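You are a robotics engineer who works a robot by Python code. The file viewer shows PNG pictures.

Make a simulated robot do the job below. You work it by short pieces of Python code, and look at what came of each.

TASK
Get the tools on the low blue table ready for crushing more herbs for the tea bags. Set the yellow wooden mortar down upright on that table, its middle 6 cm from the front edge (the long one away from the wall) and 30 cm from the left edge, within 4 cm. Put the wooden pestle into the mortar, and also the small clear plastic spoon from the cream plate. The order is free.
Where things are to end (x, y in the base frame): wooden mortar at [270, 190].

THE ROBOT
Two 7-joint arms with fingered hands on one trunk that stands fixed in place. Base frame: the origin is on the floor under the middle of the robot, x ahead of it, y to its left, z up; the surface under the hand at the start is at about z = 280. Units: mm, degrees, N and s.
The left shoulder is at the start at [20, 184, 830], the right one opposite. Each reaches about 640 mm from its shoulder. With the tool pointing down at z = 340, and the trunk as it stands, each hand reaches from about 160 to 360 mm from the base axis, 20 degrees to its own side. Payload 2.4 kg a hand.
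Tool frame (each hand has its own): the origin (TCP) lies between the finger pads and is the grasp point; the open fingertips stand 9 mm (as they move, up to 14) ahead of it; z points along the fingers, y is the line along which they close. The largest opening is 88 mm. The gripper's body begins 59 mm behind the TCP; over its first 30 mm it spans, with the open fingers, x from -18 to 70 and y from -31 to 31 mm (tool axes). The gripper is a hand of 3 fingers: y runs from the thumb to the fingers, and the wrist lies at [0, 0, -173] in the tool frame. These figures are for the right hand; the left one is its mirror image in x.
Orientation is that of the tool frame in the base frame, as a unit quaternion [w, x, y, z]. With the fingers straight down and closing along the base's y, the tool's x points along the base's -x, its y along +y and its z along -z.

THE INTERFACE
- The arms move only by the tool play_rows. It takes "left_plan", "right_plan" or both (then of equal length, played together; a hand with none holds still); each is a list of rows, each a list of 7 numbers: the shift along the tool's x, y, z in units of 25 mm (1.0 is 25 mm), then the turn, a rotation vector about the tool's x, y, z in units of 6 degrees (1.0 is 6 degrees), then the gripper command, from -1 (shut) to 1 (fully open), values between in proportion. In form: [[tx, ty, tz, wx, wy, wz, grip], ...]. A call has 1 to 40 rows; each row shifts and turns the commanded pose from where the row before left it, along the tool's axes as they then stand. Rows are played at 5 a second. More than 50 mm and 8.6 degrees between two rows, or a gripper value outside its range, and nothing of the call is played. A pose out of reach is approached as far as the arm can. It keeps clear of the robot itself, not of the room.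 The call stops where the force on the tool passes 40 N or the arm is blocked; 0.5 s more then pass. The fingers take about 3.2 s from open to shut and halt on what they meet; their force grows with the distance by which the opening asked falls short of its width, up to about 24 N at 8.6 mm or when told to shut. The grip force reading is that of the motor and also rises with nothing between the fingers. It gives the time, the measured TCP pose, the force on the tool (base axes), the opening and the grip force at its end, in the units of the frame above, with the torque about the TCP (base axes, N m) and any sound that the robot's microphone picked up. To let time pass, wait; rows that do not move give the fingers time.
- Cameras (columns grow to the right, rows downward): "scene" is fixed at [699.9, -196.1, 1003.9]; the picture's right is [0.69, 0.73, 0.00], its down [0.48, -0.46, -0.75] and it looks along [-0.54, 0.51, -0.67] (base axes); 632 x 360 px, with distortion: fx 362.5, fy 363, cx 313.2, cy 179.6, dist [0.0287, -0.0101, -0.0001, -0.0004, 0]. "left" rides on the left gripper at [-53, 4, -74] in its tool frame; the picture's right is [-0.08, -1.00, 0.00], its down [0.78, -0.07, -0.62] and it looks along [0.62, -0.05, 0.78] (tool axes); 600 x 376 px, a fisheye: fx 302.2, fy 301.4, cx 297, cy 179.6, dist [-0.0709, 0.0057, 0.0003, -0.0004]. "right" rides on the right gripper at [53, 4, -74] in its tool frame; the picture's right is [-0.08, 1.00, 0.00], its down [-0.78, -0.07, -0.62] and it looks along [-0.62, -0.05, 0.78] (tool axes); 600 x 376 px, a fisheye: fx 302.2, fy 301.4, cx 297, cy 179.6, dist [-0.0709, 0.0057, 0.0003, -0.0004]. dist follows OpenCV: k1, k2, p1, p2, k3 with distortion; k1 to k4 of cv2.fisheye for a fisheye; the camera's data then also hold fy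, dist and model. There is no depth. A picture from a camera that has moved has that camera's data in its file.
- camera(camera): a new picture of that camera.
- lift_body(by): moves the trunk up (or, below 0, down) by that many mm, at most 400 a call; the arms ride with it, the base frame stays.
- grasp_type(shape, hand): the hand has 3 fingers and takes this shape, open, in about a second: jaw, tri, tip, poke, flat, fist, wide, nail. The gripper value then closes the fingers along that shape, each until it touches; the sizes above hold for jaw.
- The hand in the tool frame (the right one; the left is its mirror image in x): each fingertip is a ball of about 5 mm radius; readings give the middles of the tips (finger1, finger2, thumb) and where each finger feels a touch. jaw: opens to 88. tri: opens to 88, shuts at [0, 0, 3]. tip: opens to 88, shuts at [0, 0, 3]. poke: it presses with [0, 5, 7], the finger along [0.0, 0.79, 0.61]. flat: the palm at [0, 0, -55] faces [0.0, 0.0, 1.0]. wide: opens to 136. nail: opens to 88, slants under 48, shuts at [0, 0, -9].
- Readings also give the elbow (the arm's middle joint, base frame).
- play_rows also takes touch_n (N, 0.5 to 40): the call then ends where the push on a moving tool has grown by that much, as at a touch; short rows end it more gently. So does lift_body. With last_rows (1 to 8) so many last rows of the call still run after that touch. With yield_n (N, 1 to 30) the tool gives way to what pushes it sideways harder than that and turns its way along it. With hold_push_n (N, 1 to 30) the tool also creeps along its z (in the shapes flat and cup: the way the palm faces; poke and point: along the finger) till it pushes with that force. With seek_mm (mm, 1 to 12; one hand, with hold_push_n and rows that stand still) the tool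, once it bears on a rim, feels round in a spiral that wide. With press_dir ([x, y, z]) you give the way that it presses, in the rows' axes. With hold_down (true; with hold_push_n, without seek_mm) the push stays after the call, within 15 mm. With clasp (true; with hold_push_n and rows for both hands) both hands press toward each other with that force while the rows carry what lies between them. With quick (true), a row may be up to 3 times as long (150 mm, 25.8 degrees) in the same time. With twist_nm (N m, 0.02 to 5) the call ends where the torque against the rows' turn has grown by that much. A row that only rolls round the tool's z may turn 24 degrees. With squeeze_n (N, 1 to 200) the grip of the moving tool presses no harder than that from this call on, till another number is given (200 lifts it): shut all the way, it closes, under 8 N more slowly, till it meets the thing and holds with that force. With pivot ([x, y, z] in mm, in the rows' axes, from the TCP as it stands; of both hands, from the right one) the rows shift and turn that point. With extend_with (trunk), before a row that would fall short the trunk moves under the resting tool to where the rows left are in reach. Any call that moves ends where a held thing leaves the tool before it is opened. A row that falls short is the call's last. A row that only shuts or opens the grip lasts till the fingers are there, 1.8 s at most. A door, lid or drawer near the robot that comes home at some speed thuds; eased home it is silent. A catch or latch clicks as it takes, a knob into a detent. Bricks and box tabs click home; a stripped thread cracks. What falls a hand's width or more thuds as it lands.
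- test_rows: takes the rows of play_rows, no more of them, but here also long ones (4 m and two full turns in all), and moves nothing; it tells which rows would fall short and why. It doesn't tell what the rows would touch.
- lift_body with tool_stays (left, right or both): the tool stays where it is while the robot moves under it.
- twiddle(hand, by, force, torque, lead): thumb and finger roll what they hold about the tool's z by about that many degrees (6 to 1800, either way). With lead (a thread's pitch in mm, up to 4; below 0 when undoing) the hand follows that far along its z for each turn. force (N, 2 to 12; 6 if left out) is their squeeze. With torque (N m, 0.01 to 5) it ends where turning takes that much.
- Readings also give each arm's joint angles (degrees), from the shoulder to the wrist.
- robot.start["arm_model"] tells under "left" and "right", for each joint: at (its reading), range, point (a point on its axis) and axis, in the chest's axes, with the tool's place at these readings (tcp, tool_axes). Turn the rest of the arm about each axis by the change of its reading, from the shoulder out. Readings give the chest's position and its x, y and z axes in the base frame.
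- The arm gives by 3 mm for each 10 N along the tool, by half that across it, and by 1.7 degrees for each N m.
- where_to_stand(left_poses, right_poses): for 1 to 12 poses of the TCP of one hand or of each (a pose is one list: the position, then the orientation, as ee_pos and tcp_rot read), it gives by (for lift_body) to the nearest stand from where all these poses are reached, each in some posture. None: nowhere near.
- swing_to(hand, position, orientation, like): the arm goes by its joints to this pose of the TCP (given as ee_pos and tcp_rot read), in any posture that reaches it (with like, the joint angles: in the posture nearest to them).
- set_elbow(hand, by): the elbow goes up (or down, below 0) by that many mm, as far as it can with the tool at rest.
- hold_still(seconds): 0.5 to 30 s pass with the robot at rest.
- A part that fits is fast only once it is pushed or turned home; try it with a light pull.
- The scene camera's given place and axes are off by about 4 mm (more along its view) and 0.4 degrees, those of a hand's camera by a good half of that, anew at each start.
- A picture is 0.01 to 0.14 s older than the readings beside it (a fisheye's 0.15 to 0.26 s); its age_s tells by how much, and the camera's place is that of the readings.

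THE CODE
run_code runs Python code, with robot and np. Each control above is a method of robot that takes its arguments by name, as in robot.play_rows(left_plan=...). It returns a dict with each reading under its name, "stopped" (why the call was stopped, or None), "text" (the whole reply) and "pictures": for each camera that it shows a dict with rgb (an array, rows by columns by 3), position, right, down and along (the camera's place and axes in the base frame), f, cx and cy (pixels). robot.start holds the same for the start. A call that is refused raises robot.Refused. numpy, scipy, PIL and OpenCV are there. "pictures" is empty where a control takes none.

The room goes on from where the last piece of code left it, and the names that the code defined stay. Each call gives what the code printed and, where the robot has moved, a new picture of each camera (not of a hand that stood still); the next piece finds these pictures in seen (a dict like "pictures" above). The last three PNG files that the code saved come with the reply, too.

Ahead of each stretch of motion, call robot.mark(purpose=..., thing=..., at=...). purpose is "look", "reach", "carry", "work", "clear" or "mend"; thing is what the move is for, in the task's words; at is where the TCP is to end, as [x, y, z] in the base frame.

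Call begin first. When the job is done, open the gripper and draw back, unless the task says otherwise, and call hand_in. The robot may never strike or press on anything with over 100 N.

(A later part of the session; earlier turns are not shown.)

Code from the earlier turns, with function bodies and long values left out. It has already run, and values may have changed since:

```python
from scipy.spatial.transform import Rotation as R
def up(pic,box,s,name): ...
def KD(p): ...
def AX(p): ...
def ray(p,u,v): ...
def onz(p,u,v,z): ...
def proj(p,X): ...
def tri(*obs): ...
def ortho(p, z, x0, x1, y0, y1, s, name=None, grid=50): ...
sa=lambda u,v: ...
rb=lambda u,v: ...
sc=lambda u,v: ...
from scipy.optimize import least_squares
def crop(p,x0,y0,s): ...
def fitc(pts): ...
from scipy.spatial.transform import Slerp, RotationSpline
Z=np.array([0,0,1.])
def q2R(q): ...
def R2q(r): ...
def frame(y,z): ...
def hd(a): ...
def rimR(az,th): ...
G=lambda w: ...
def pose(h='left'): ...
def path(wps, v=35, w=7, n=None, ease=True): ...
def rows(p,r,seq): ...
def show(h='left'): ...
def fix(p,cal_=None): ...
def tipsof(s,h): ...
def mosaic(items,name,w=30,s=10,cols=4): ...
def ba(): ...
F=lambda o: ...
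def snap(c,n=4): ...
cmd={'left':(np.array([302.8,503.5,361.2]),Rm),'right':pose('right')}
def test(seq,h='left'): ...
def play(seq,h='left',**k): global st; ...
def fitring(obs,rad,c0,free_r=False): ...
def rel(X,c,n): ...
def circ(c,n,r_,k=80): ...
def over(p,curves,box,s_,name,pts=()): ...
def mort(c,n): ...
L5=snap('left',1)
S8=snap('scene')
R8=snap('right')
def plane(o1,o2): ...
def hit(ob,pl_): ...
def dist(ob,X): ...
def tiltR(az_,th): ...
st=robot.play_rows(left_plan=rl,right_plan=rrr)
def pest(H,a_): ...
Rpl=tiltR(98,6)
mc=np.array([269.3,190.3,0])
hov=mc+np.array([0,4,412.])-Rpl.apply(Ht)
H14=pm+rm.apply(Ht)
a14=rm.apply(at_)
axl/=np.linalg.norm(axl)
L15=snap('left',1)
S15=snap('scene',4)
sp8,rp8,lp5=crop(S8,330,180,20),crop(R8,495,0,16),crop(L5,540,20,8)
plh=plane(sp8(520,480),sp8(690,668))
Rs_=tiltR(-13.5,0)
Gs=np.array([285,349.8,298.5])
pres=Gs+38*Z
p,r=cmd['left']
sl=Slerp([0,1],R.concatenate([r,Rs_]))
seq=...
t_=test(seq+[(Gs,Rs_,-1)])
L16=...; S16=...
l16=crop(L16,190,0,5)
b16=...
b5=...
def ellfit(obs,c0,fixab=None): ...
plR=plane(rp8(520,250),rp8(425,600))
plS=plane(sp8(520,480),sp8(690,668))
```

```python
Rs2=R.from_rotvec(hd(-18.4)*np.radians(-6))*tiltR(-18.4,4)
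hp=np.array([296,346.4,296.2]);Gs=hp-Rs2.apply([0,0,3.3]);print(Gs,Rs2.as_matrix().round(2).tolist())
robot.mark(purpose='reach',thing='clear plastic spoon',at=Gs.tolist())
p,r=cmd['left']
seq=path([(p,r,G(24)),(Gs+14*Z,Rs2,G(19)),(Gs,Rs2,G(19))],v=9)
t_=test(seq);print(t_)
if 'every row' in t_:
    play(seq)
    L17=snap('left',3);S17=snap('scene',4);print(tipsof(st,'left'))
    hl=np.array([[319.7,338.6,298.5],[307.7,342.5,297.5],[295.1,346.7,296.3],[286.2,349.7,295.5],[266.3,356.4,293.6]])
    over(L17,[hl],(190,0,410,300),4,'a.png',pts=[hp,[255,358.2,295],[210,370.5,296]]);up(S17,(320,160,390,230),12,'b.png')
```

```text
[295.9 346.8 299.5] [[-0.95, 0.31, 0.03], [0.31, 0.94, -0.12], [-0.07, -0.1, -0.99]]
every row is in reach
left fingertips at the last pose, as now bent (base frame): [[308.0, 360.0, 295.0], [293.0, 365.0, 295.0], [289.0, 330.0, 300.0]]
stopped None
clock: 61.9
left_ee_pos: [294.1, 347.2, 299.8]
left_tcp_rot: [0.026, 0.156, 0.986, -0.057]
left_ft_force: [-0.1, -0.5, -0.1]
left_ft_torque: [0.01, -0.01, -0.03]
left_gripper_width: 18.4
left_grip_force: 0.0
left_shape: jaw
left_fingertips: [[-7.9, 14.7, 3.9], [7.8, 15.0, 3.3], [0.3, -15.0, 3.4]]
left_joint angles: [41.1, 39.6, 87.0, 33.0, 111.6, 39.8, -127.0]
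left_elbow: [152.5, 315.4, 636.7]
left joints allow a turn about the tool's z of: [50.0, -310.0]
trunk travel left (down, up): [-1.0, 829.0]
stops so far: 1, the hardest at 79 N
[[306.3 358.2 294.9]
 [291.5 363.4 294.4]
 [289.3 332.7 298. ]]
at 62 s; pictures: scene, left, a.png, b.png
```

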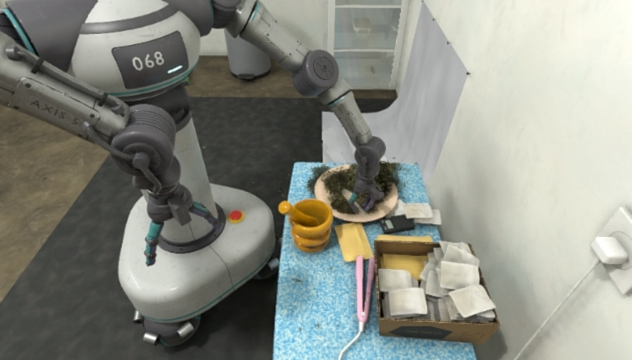

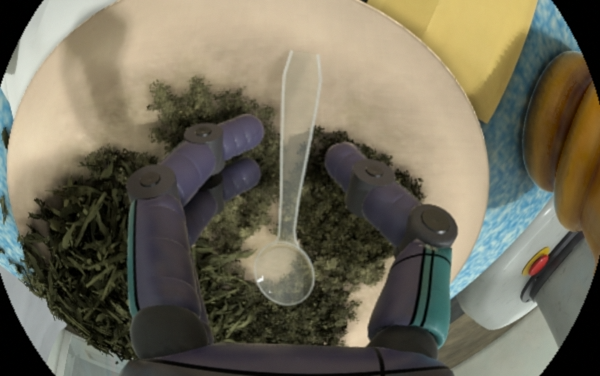

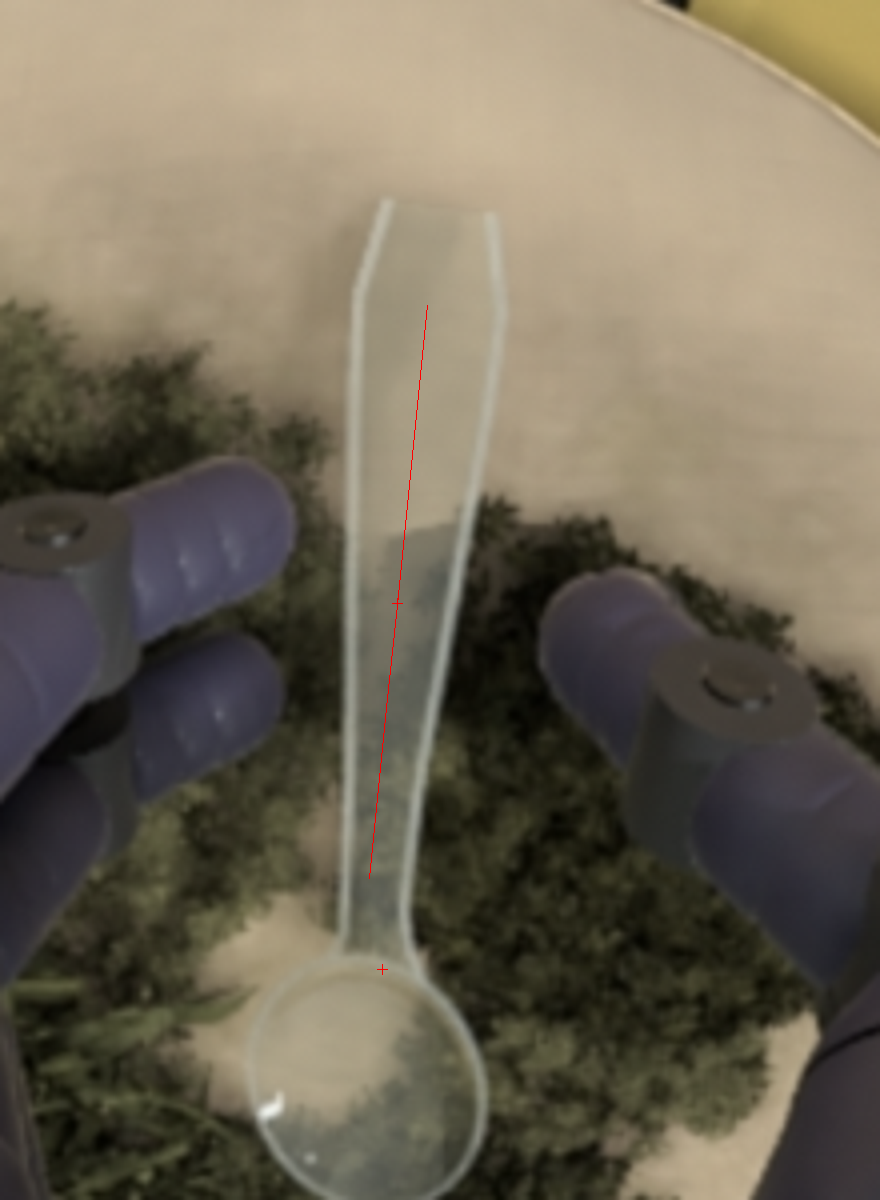

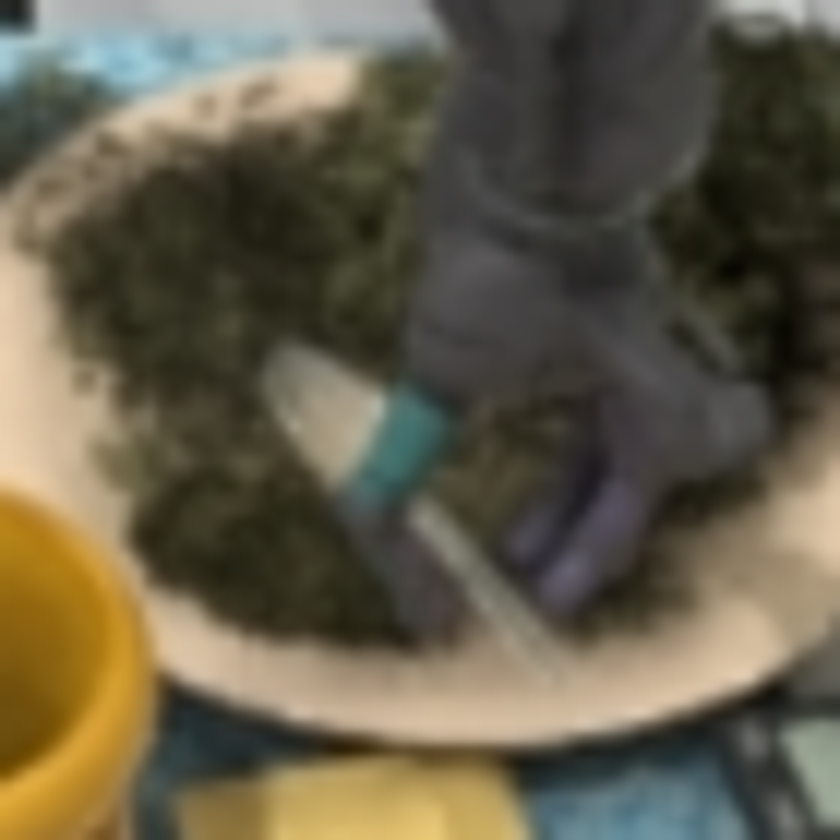

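```python
l17=crop(L17,190,0,4);s17=crop(S17,320,160,12)
for a_,b_ in [((528,92),(357,292)),((657,105),(502,312)),((565,8),(388,200)),((657,30),(492,213)),((470,800),(380,957)),((432,797),(343,955)),((515,830),(425,982))]:
    print(tri(F(l16(*a_)),F(l17(*b_))))
for z in (292,295,298,301):
    print(z,np.linalg.norm(onz(*F(l16(528,92)),z)-onz(*F(l16(657,105)),z)).round(2),np.linalg.norm(onz(*F(l17(357,292)),z)-onz(*F(l17(502,312)),z)).round(2))
over(S17,[hl],(340,190,380,225),24,'a.png',pts=list(tipsof(st,'left')))
over(L17,[hl],(190,0,410,300),4,'b.png',pts=list(tipsof(st,'left')))
```

```text
(array([320.4, 343.1, 293. ]), [0.1, 0.1])
(array([319.4, 334.2, 303.5]), [0.0, 0.0])
(array([327.2, 339.3, 296. ]), [0.1, 0.1])
(array([324.7, 332.8, 297. ]), [0.2, 0.2])
(array([256.1, 358.3, 294.5]), [0.3, 0.3])
(array([255.8, 362.1, 292.7]), [0.3, 0.3])
(array([254.2, 354.4, 297.5]), [0.2, 0.2])
292 10.02 10.91
295 9.77 10.53
298 9.52 10.15
301 9.27 9.77
at 62 s; pictures: a.png, b.png
```

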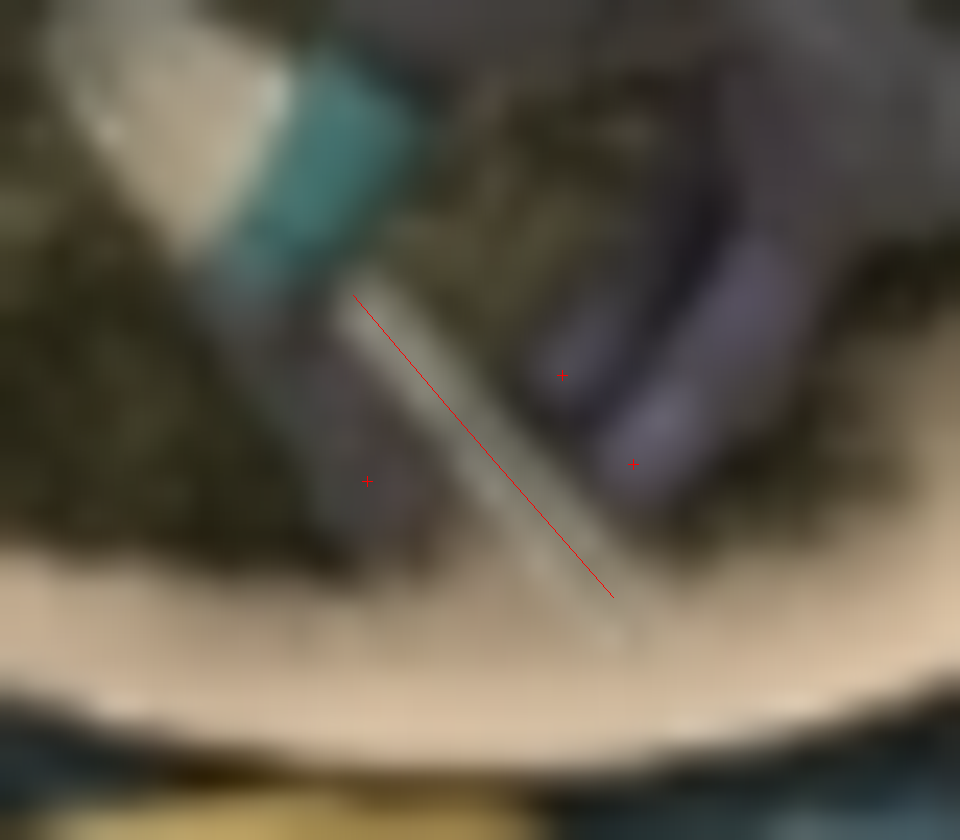

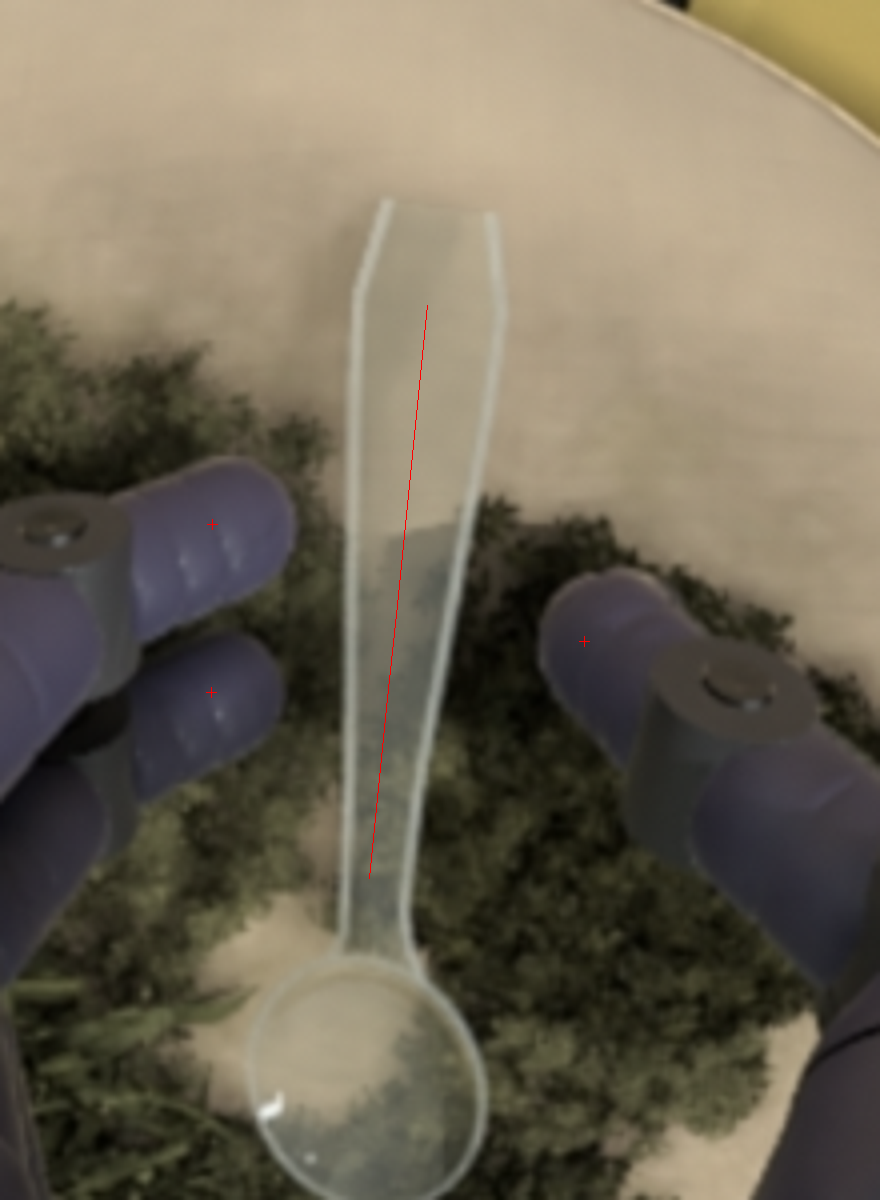

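```python
p,r=cmd['left']
play([(p-0.5*Z,r,-1)]*3,squeeze_n=4)
L18=snap('left',1);S18=snap('scene',3)
up(L18,(190,0,410,330),4,'a.png');up(S18,(320,160,390,230),12,'b.png')
```

```text
stopped None
clock: 64.5
left_ee_pos: [295.6, 346.7, 299.3]
left_tcp_rot: [0.026, 0.156, 0.986, -0.057]
left_ft_force: [0.0, -0.1, -0.3]
left_mean force: [-0.15, -0.04, 0.42]
left_ft_torque: [0.01, 0.0, 0.01]
left_gripper_width: 0.4
left_grip_force: 3.9
left_shape: jaw
left_fingertips: [[-8.0, 4.2, 2.9], [7.8, 3.8, 3.5], [-0.2, -5.2, 1.3]]
left_touch: [[-8.3, 0.2, 2.6], [6.9, 1.2, 0.4], [0.3, -0.5, 2.1]]
left_joint angles: [40.9, 39.2, 87.3, 32.3, 111.8, 39.8, -127.5]
left_elbow: [152.0, 314.7, 635.2]
left joints allow a turn about the tool's z of: [40.0, -310.0]
trunk travel left (down, up): [-1.0, 829.0]
stops so far: 1, the hardest at 79 N
at 65 s; pictures: scene, left, a.png, b.png
```

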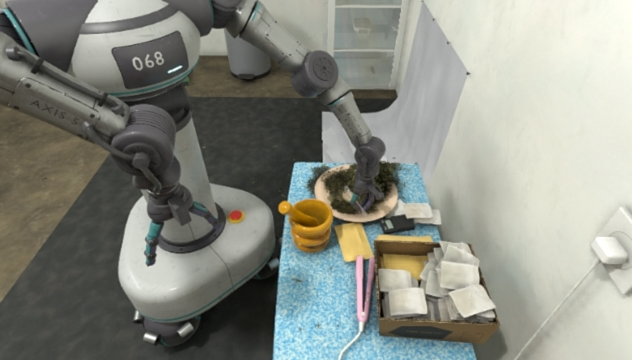

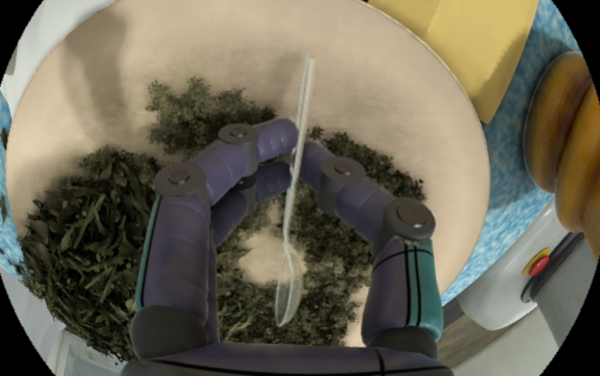

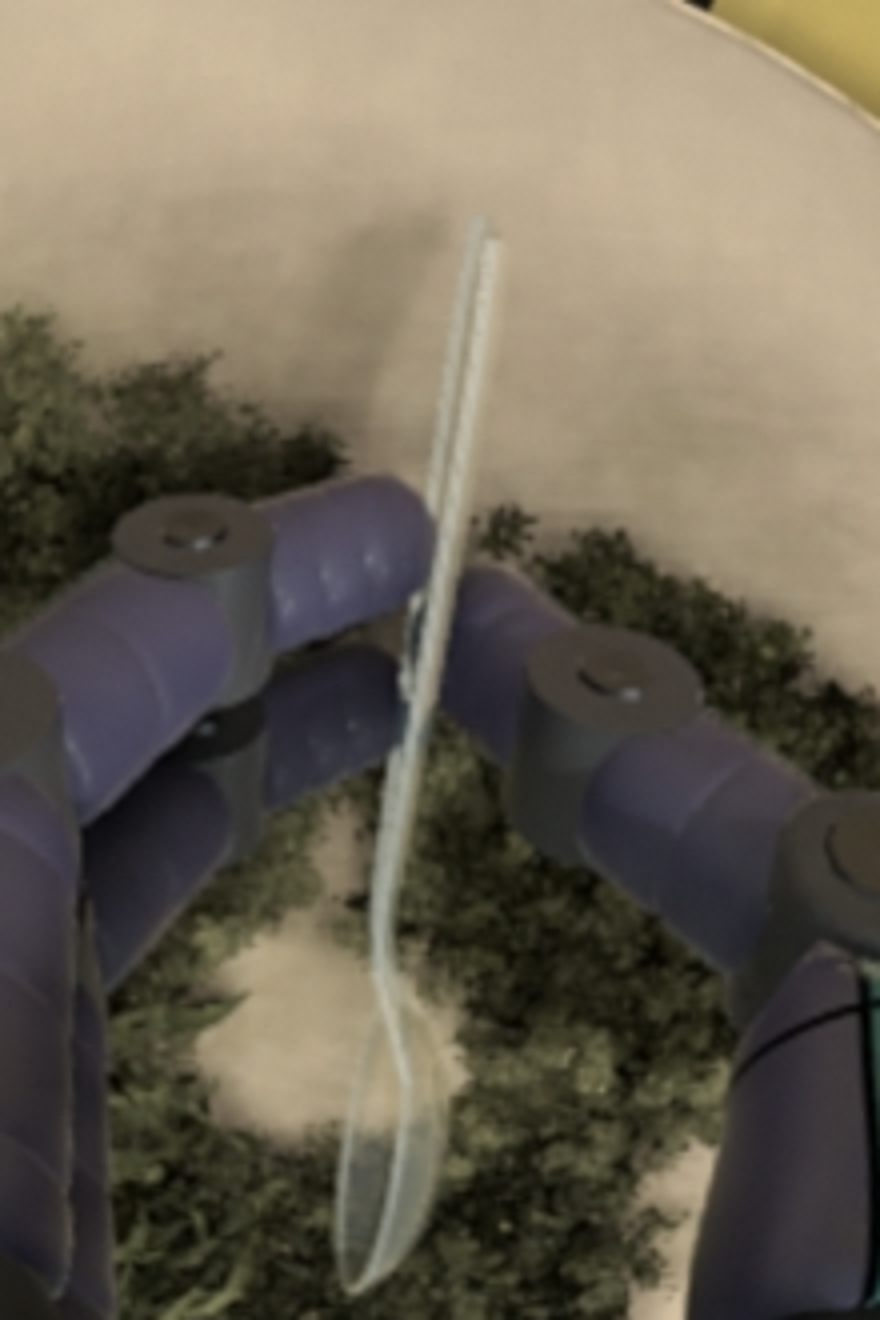

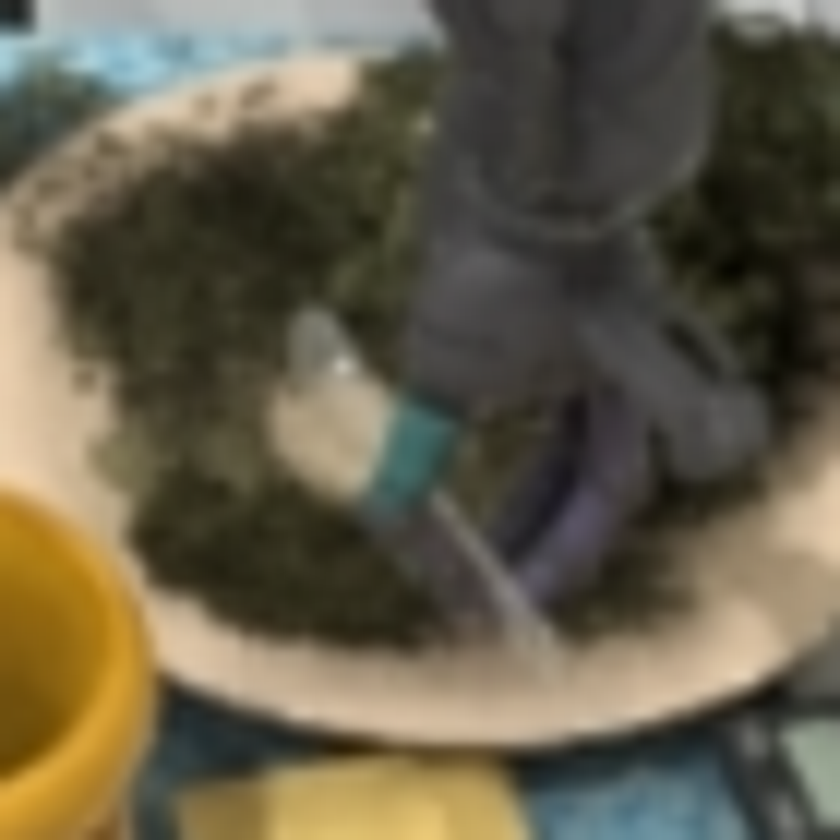

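```python
robot.mark(purpose='carry',thing='clear plastic spoon',at=[303,209,415])
p,r=cmd['left']
play(path([(p,r,-1),(p+25*Z,r,-1),(p+np.array([0,-5,70.]),tiltR(-18.4,16),-1)],v=12))
L19=snap('left',1);S19=snap('scene',4)
up(L19,(190,0,410,350),3,'a.png');up(S19,(320,140,390,210),14,'b.png')
```

```text
stopped None
clock: 66.6
left_ee_pos: [296.1, 341.0, 371.2]
left_tcp_rot: [0.139, 0.158, 0.977, -0.022]
left_ft_force: [0.4, 0.2, -0.6]
left_ft_torque: [-0.02, 0.0, 0.01]
left_gripper_width: 0.0
left_grip_force: 4.0
left_shape: jaw
left_fingertips: [[-8.0, 4.2, 2.9], [7.7, 4.8, 3.6], [-0.1, -6.0, 2.9]]
left_touch: [[-6.9, -0.4, 3.0], [8.0, 1.6, 1.5], [0.6, -1.0, 2.5]]
left_joint angles: [53.5, 64.5, 73.3, 80.8, 73.2, 23.1, -79.7]
left_elbow: [115.4, 389.4, 706.2]
left joints allow a turn about the tool's z of: [360.0, -260.0]
trunk travel left (down, up): [-1.0, 829.0]
stops so far: 1, the hardest at 79 N
at 67 s; pictures: scene, left, a.png, b.png
```

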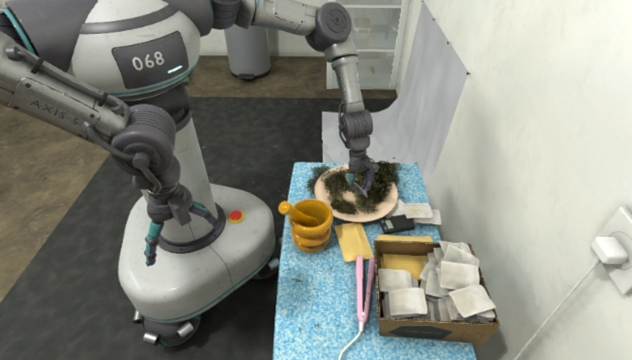

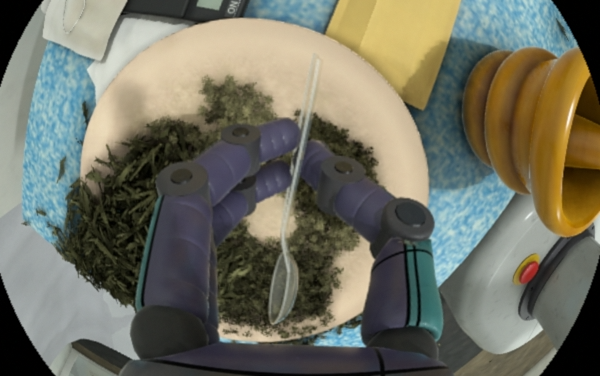

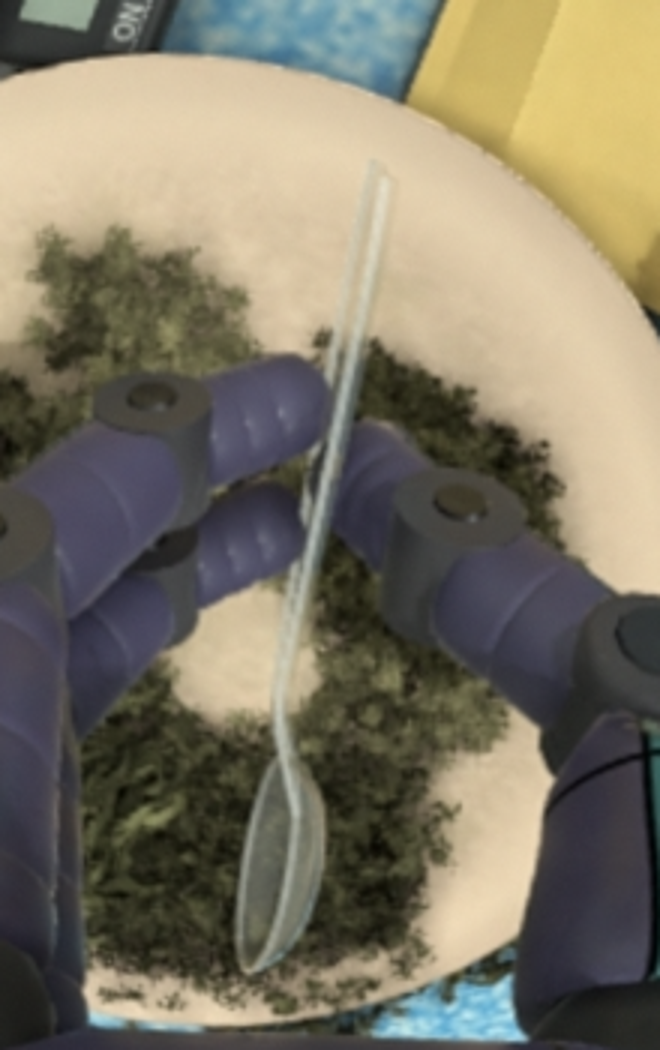

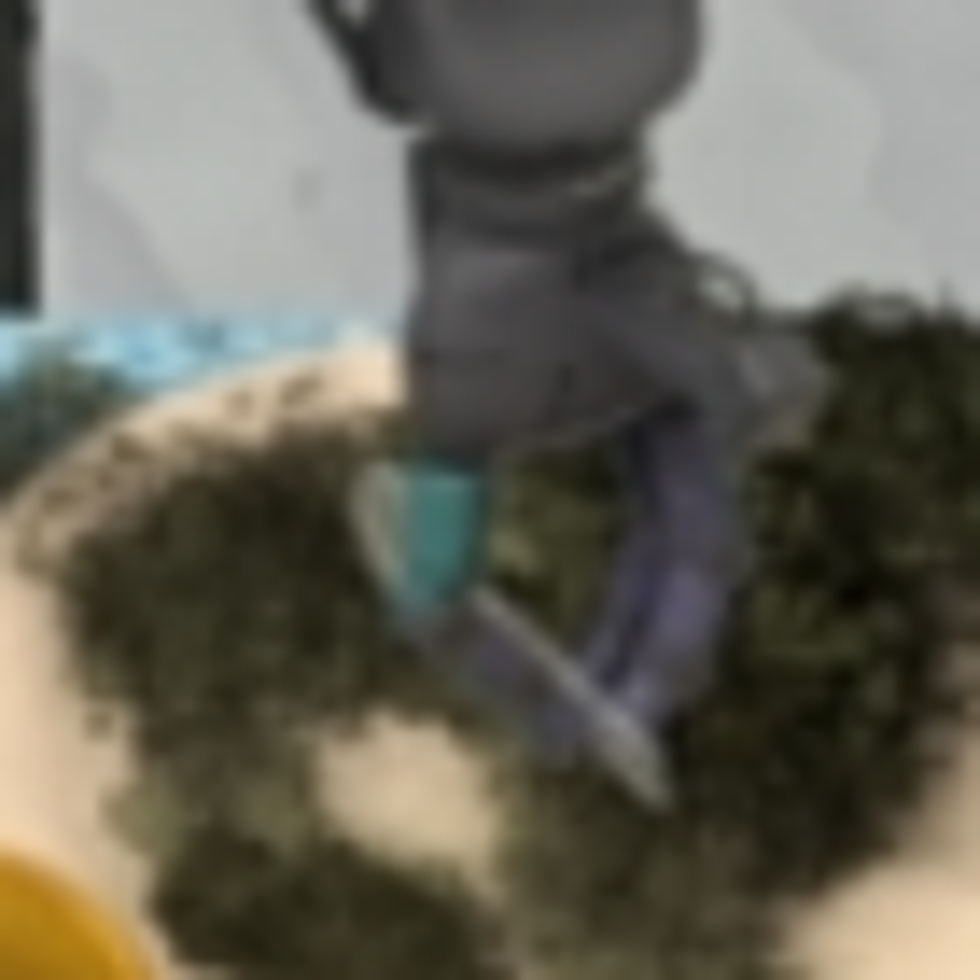

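```python
l19=crop(L19,190,0,3);s19=crop(S19,320,140,14)
pm,rm=pose();T_=lambda X:rm.inv().apply(X-pm)
E,e=tri(F(l19(382,170)),F(s19(660,795)));print('end',T_(E),e)
o,d=ray(*F(l19(250,970)));o=T_(o);d=rm.inv().apply(d)
ts=np.linspace(100,200,1001);X=o+np.outer(ts,d)
tipT=X[np.argmin(np.abs(np.linalg.norm(X-T_(E),axis=1)-120.5))];print('tip',tipT)
endT=T_(E)
s16=crop(S16,270,150,8);l15=crop(L15,0,0,1)
Kp,e=tri(F(s16(135,472)),F(l15(278,278)));Hp,e2=tri(F(s16(330,592)),F(l15(314,26)));print(Kp,e,Hp,e2,np.linalg.norm(Kp-Hp))
sdir=(tipT-endT)/np.linalg.norm(tipT-endT)
for az_,th in ((-15,76),(-25,76),(-35,76)):
    Rin=tiltR(az_,th);tipW=mc+27*hd(az_+90)-4*hd(az_)+330*Z
    Pin=tipW-Rin.apply(tipT);hovs=Pin+66*Z-4*hd(az_+90)
    p,r=cmd['left'];sl=Slerp([0,1],R.concatenate([r,Rin]))
    seq=path([(p,r,-1),(np.array([300,315,450.]),sl(.42),-1),(np.array([302,258,488.]),sl(.78),-1),(hovs,Rin,-1)],v=18,w=6)
    print(az_,Pin,'dip',np.degrees(np.arcsin(-Rin.apply(sdir)[2])),test(seq+[(Pin,Rin,-1)]))
print([rel((P_+R_.apply(tipT))[None],mc+378.3*Z,Z)[0].round(0).tolist() for P_,R_,g in seq])
```

```text
end [-32.1  -4.2   3.6] [1.0, 1.0]
tip [ 87.    1.5 -13.3]
[267.5 122.  440.5] [2.3, 2.3] [269.1 191.4 337. ] [0.8, 0.8] 124.65308226760332
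-15 [304.9 207.2 411.2] dip 67.77263121665185 every row is in reach
left fingertips at the last pose, as now bent (base frame): [[309.0, 210.0, 419.0], [306.0, 212.0, 404.0], [305.0, 201.0, 411.0]]
-25 [307.3 200.7 411.2] dip 67.77263121665186 every row is in reach
left fingertips at the last pose, as now bent (base frame): [[312.0, 203.0, 419.0], [309.0, 205.0, 404.0], [306.0, 194.0, 411.0]]
-35 [308.5 194.  411.2] dip 67.77263121665186 every row is in reach
left fingertips at the last pose, as now bent (base frame): [[314.0, 195.0, 419.0], [311.0, 198.0, 404.0], [306.0, 188.0, 411.0]]
[[189.0, -16.0], [187.0, -8.0], [183.0, 2.0], [177.0, 11.0], [169.0, 18.0], [160.0, 24.0], [148.0, 30.0], [132.0, 36.0], [114.0, 40.0], [95.0, 38.0], [78.0, 35.0], [60.0, 32.0], [42.0, 26.0], [29.0, 21.0], [23.0, 18.0]]
at 67 s; pictures: scene
```

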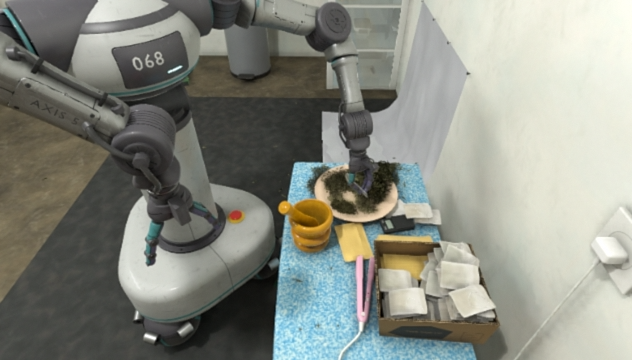

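```python
az_,th=-15,76
Rin=tiltR(az_,th);tipW=mc+27*hd(az_+90)-4*hd(az_)+330*Z
Pin=tipW-Rin.apply(tipT);hovs=Pin+60*Z-3*hd(az_+90)
p,r=cmd['left'];sl=Slerp([0,1],R.concatenate([r,Rin]))
seq=path([(p,r,-1),(np.array([300,315,448.]),sl(.42),-1),(np.array([302,256,484.]),sl(.78),-1),(hovs,Rin,-1)],v=18,w=6)
robot.mark(purpose='carry',thing='clear plastic spoon',at=Pin.tolist())
play(seq)
L20=snap('left',1);S20=snap('scene',4);R20=snap('right',3)
pm,rm=pose();sl_=np.array([pm+rm.apply(tipT),pm+rm.apply(endT)]);print(sl_)
over(L20,[circ(mc+378.3*Z,Z,43.5)],(150,0,450,376),3,'a.png',pts=sl_);over(S20,[],(270,140,380,260),9,'b.png',pts=sl_);over(R20,[],(470,0,600,100),8,'c.png',pts=sl_)
```

```text
stopped None
clock: 69.8
left_ee_pos: [305.3, 204.4, 470.9]
left_tcp_rot: [0.61, 0.104, 0.782, -0.081]
left_ft_force: [-0.3, -1.2, 0.5]
left_ft_torque: [0.0, -0.02, 0.02]
left_gripper_width: 0.0
left_grip_force: 4.3
left_shape: jaw
left_fingertips: [[-7.9, 3.7, 2.0], [7.7, 4.8, 3.6], [-0.1, -6.0, 2.9]]
left_touch: [[-7.3, -1.1, 1.9], [8.6, 2.9, 2.1], [-0.6, -0.8, 2.3]]
left_joint angles: [2.3, 61.3, 117.0, 109.0, -76.2, 42.6, 35.9]
left_elbow: [35.8, 384.8, 656.9]
left joints allow a turn about the tool's z of: [210.0, -140.0]
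trunk travel left (down, up): [-1.0, 829.0]
stops so far: 1, the hardest at 79 N
[[272.8 214.8 389.8]
 [315.1 197.4 501.2]]
at 70 s; pictures: scene, left, a.png, b.png, c.png
```

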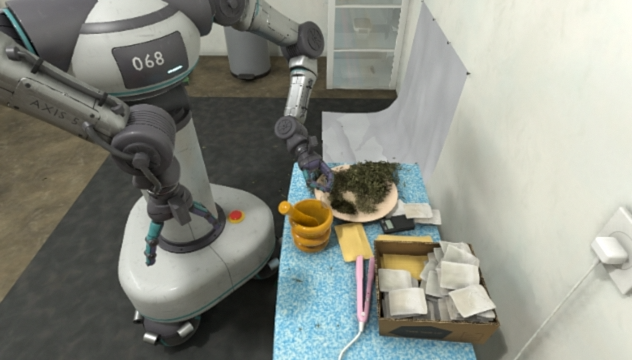

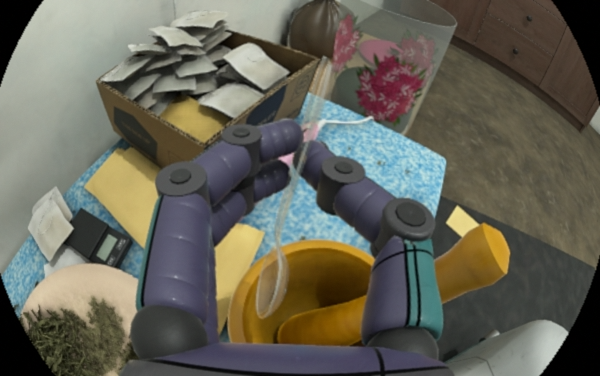

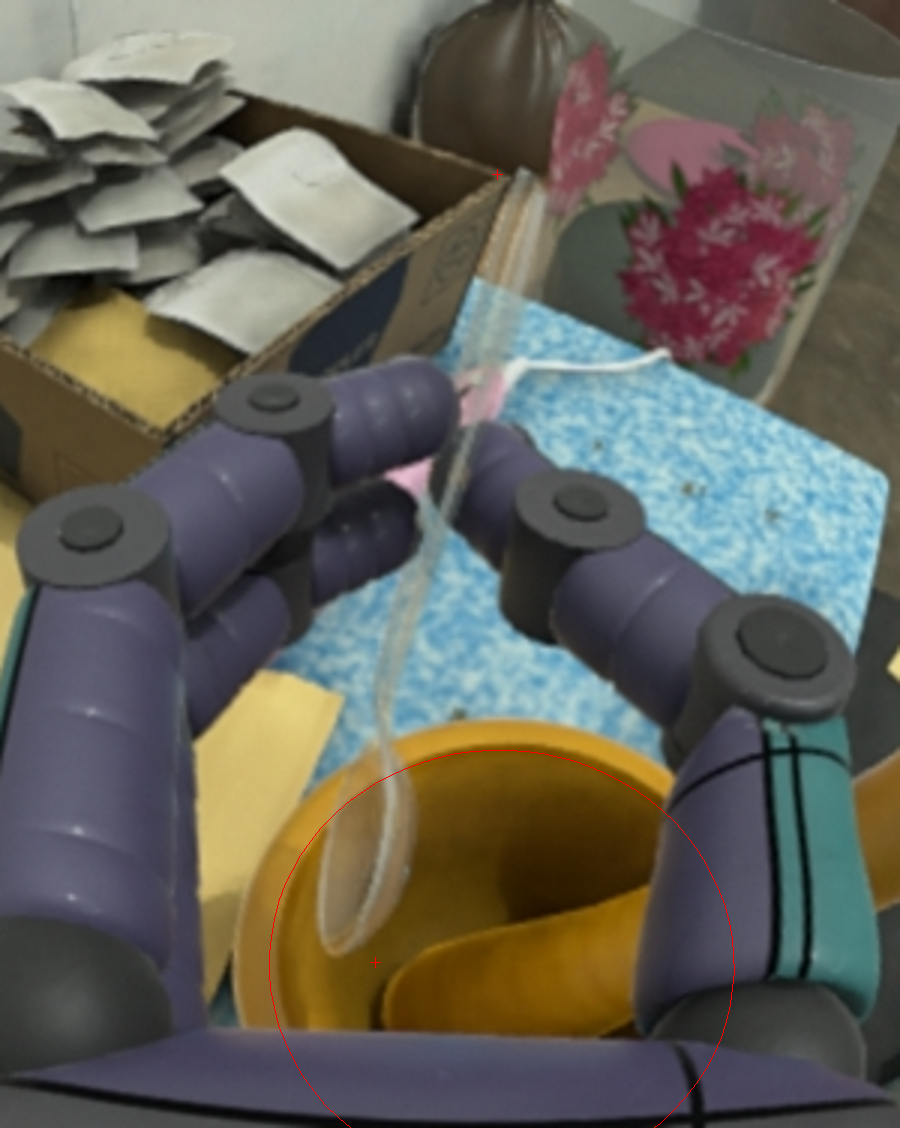

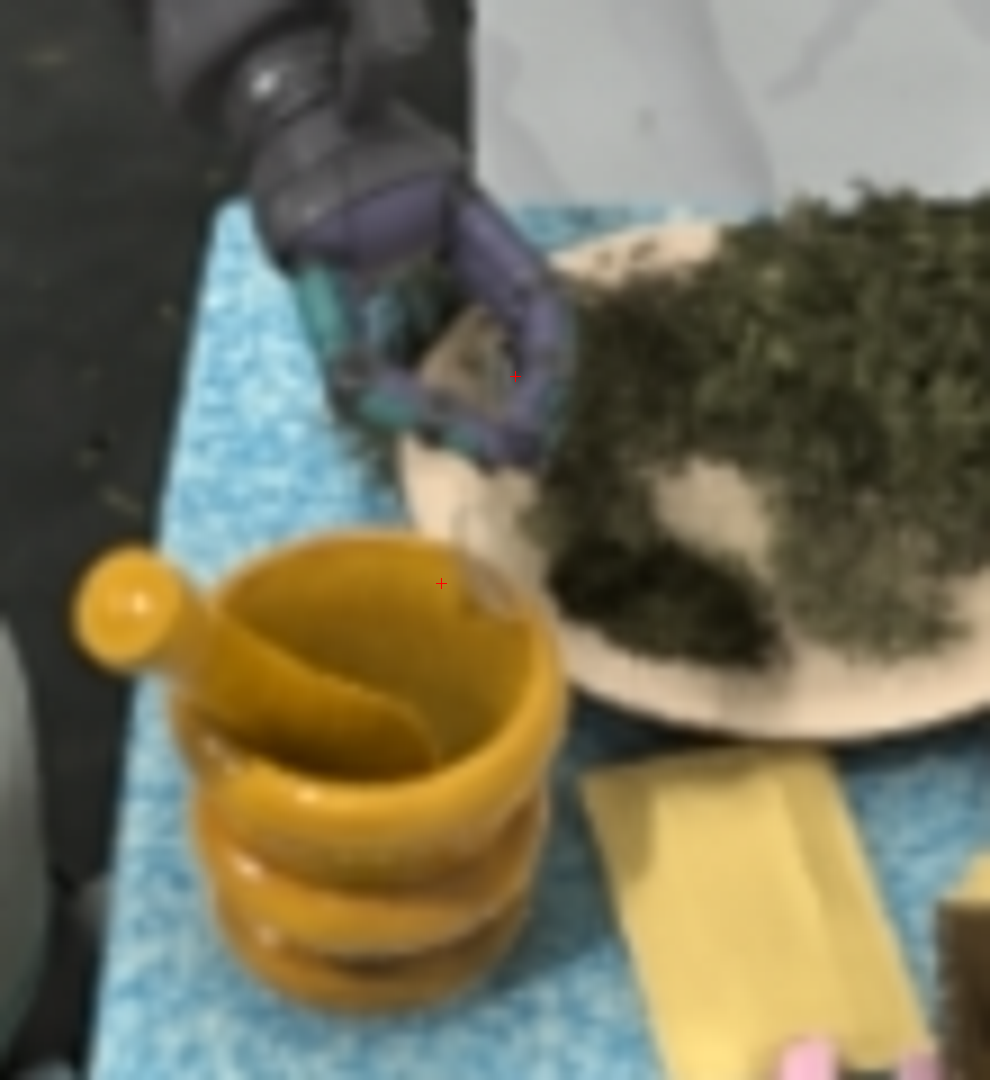

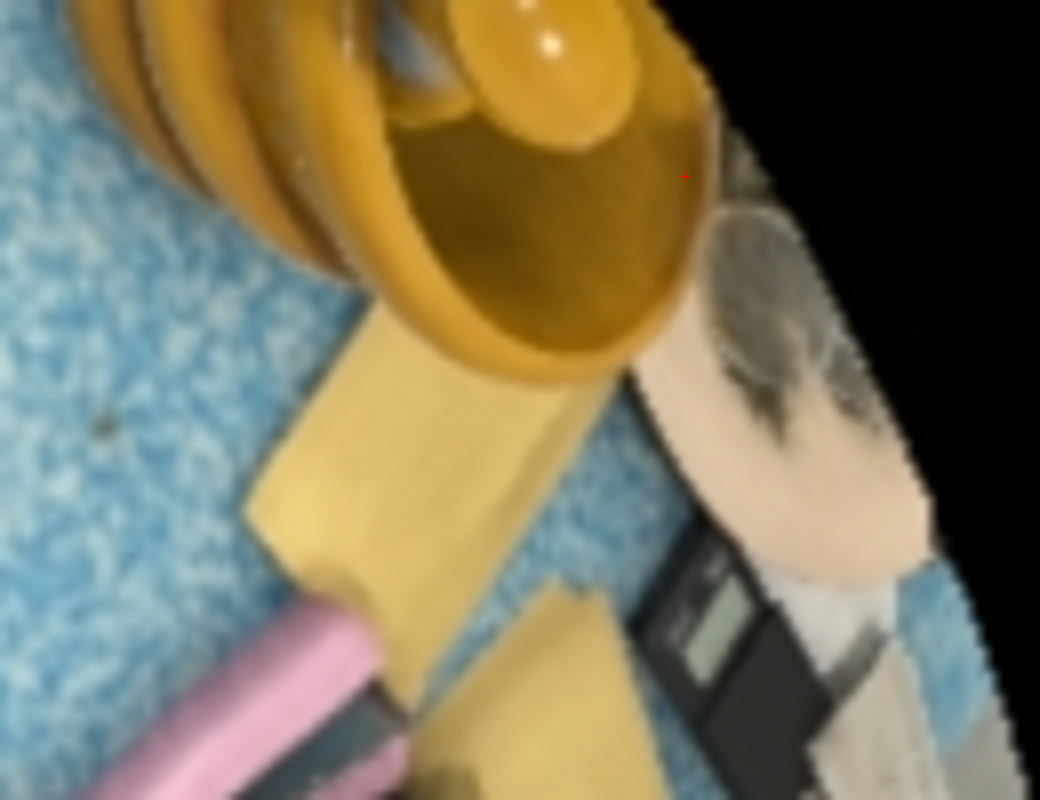

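```python
l20,r20,s20=crop(L20,150,0,3),crop(R20,470,0,8),crop(S20,270,140,9)
tp,e=tri(F(l20(338,953)),F(r20(722,213)));print('tip',tp,e,T_(tp),rel(tp[None],mc+378.3*Z,Z))
bc,e=tri(F(l20(357,858)),F(r20(765,295)));print('bowl',bc,e,T_(bc))
print((proj(fix(S20),[tp,bc])-[270,140]+.5)*9)
print('pestle head',tri(F(l20(450,1008)),F(s20(373,765))))
L21=snap('left',1);up(L21,(150,0,450,376),3,'a.png');over(S20,[],(310,175,345,215),24,'b.png',pts=[tp,bc])
```

```text
tip [275.5 220.6 394.5] [0.9, 0.9] [ 82.2   7.8 -13.4] [[30.9 16.2]]
bowl [286.2 214.9 411.1] [0.6, 0.6] [63.2  5.2 -6. ]
[[464.3 564.8]
 [478.2 551.6]]
pestle head (array([267. , 196.3, 327.9]), [1.1, 1.1])
at 70 s; pictures: a.png, b.png
```

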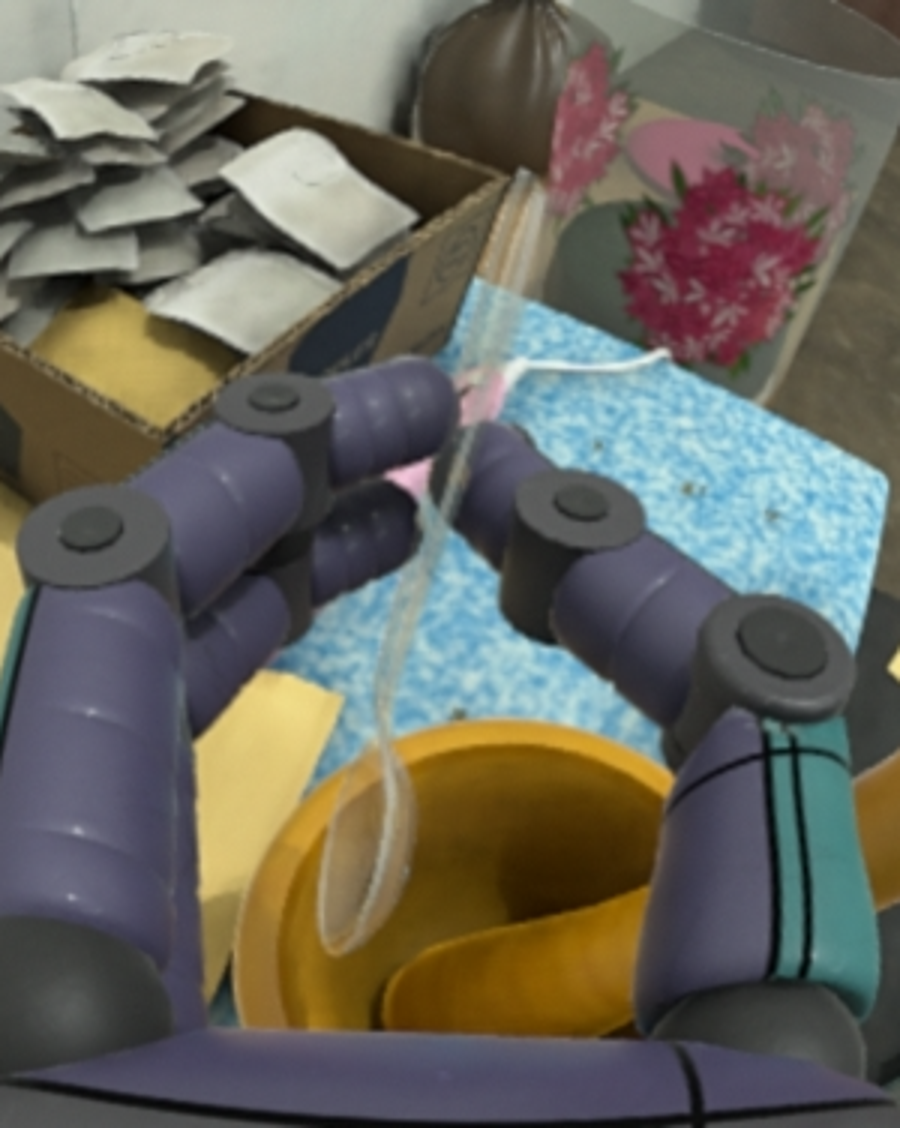

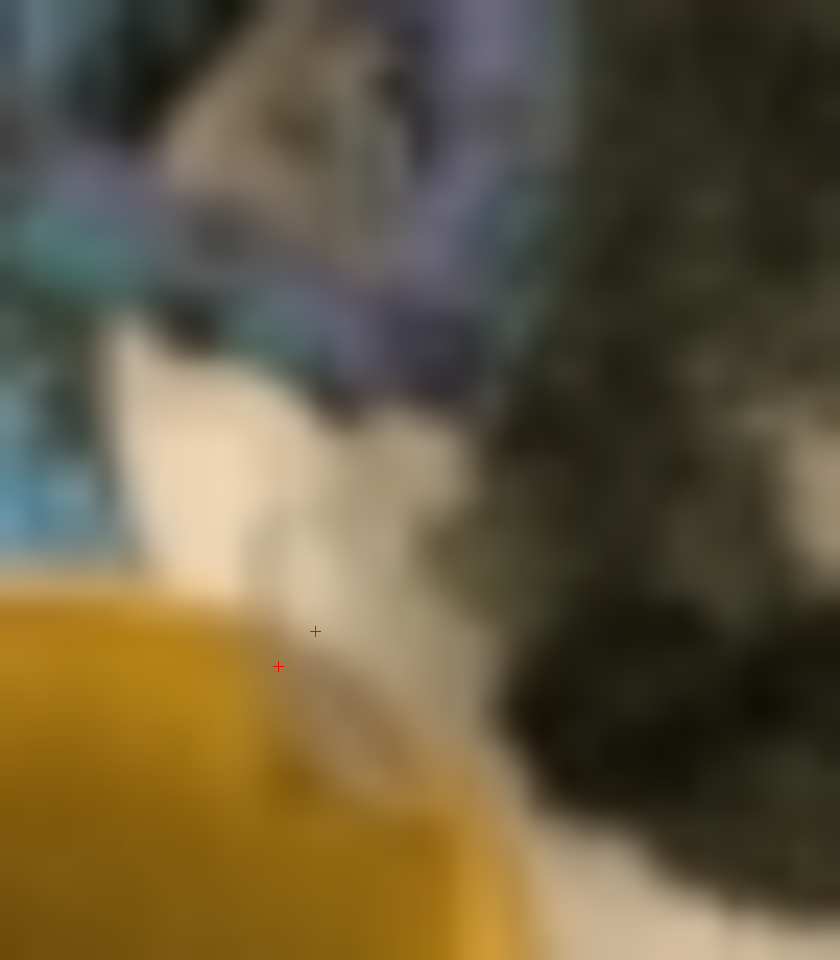

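```python
p,r=cmd['left']
want=mc+27.5*hd(75)-7*hd(-15)+346*Z
dp=want-tp;print(dp)
robot.mark(purpose='carry',thing='clear plastic spoon',at=(p+dp-17*Z).tolist())
play(path([(p,r,-1),(p+dp*np.array([1,1,.5]),r,-1),(p+dp,r,-1)],v=13))
if not st['stopped']:
    p,r=cmd['left']
    play([(p-2.5*k*Z,r,-1) for k in range(1,9)],touch_n=1.5)
L22=snap('left',1);S22=snap('scene',4)
up(L22,(150,0,450,376),3,'a.png');up(S22,(270,150,370,260),9,'b.png')
```

```text
[ -5.8  -1.9 -48.5]
stopped None
clock: 71.4
left_ee_pos: [296.5, 202.3, 423.1]
left_tcp_rot: [0.61, 0.104, 0.782, -0.081]
left_ft_force: [0.0, 0.6, -0.5]
left_ft_torque: [-0.01, 0.0, -0.02]
left_gripper_width: 0.0
left_grip_force: 4.3
left_shape: jaw
left_fingertips: [[-7.6, 3.2, 2.9], [8.2, 5.0, 3.7], [-0.1, -6.0, 2.9]]
left_touch: [[-7.1, 0.3, 2.8], [8.1, 0.9, 1.2], [0.5, -0.9, 1.9]]
left_joint angles: [1.9, 53.0, 114.9, 94.8, -88.0, 43.2, 46.2]
left_elbow: [36.1, 358.8, 625.6]
left joints allow a turn about the tool's z of: [220.0, -120.0]
trunk travel left (down, up): [-1.0, 829.0]
stops so far: 1, the hardest at 79 N
stopped stopped in row 8 (left hand): the force on the tool changed by as much as was asked; the commanded pose now lies on the row's line, as far along as the tool got
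clock: 73.5
left_ee_pos: [298.0, 202.4, 408.6]
left_tcp_rot: [0.609, 0.104, 0.782, -0.081]
left_ft_force: [0.4, 0.0, -0.9]
left_ft_torque: [0.05, 0.03, -0.04]
left_gripper_width: 0.0
left_grip_force: 4.0
left_shape: jaw
left_fingertips: [[-7.6, 3.2, 2.9], [8.2, 5.0, 3.7], [-0.2, -5.0, 1.7]]
left_touch: [[-7.2, -0.1, 3.6], [8.0, 1.2, 1.3], [-1.0, -1.0, 1.7]]
left_joint angles: [3.1, 50.8, 113.1, 89.9, -90.9, 44.0, 49.9]
left_elbow: [38.9, 355.5, 617.4]
left joints allow a turn about the tool's z of: [220.0, -120.0]
trunk travel left (down, up): [-1.0, 829.0]
stops so far: 1, the hardest at 79 N
stopped in row 8 (left hand): the force on the tool changed by as much as was asked; the commanded pose now lies on the row's line, as far along as the tool got
at 74 s; pictures: scene, left, a.png, b.png
```

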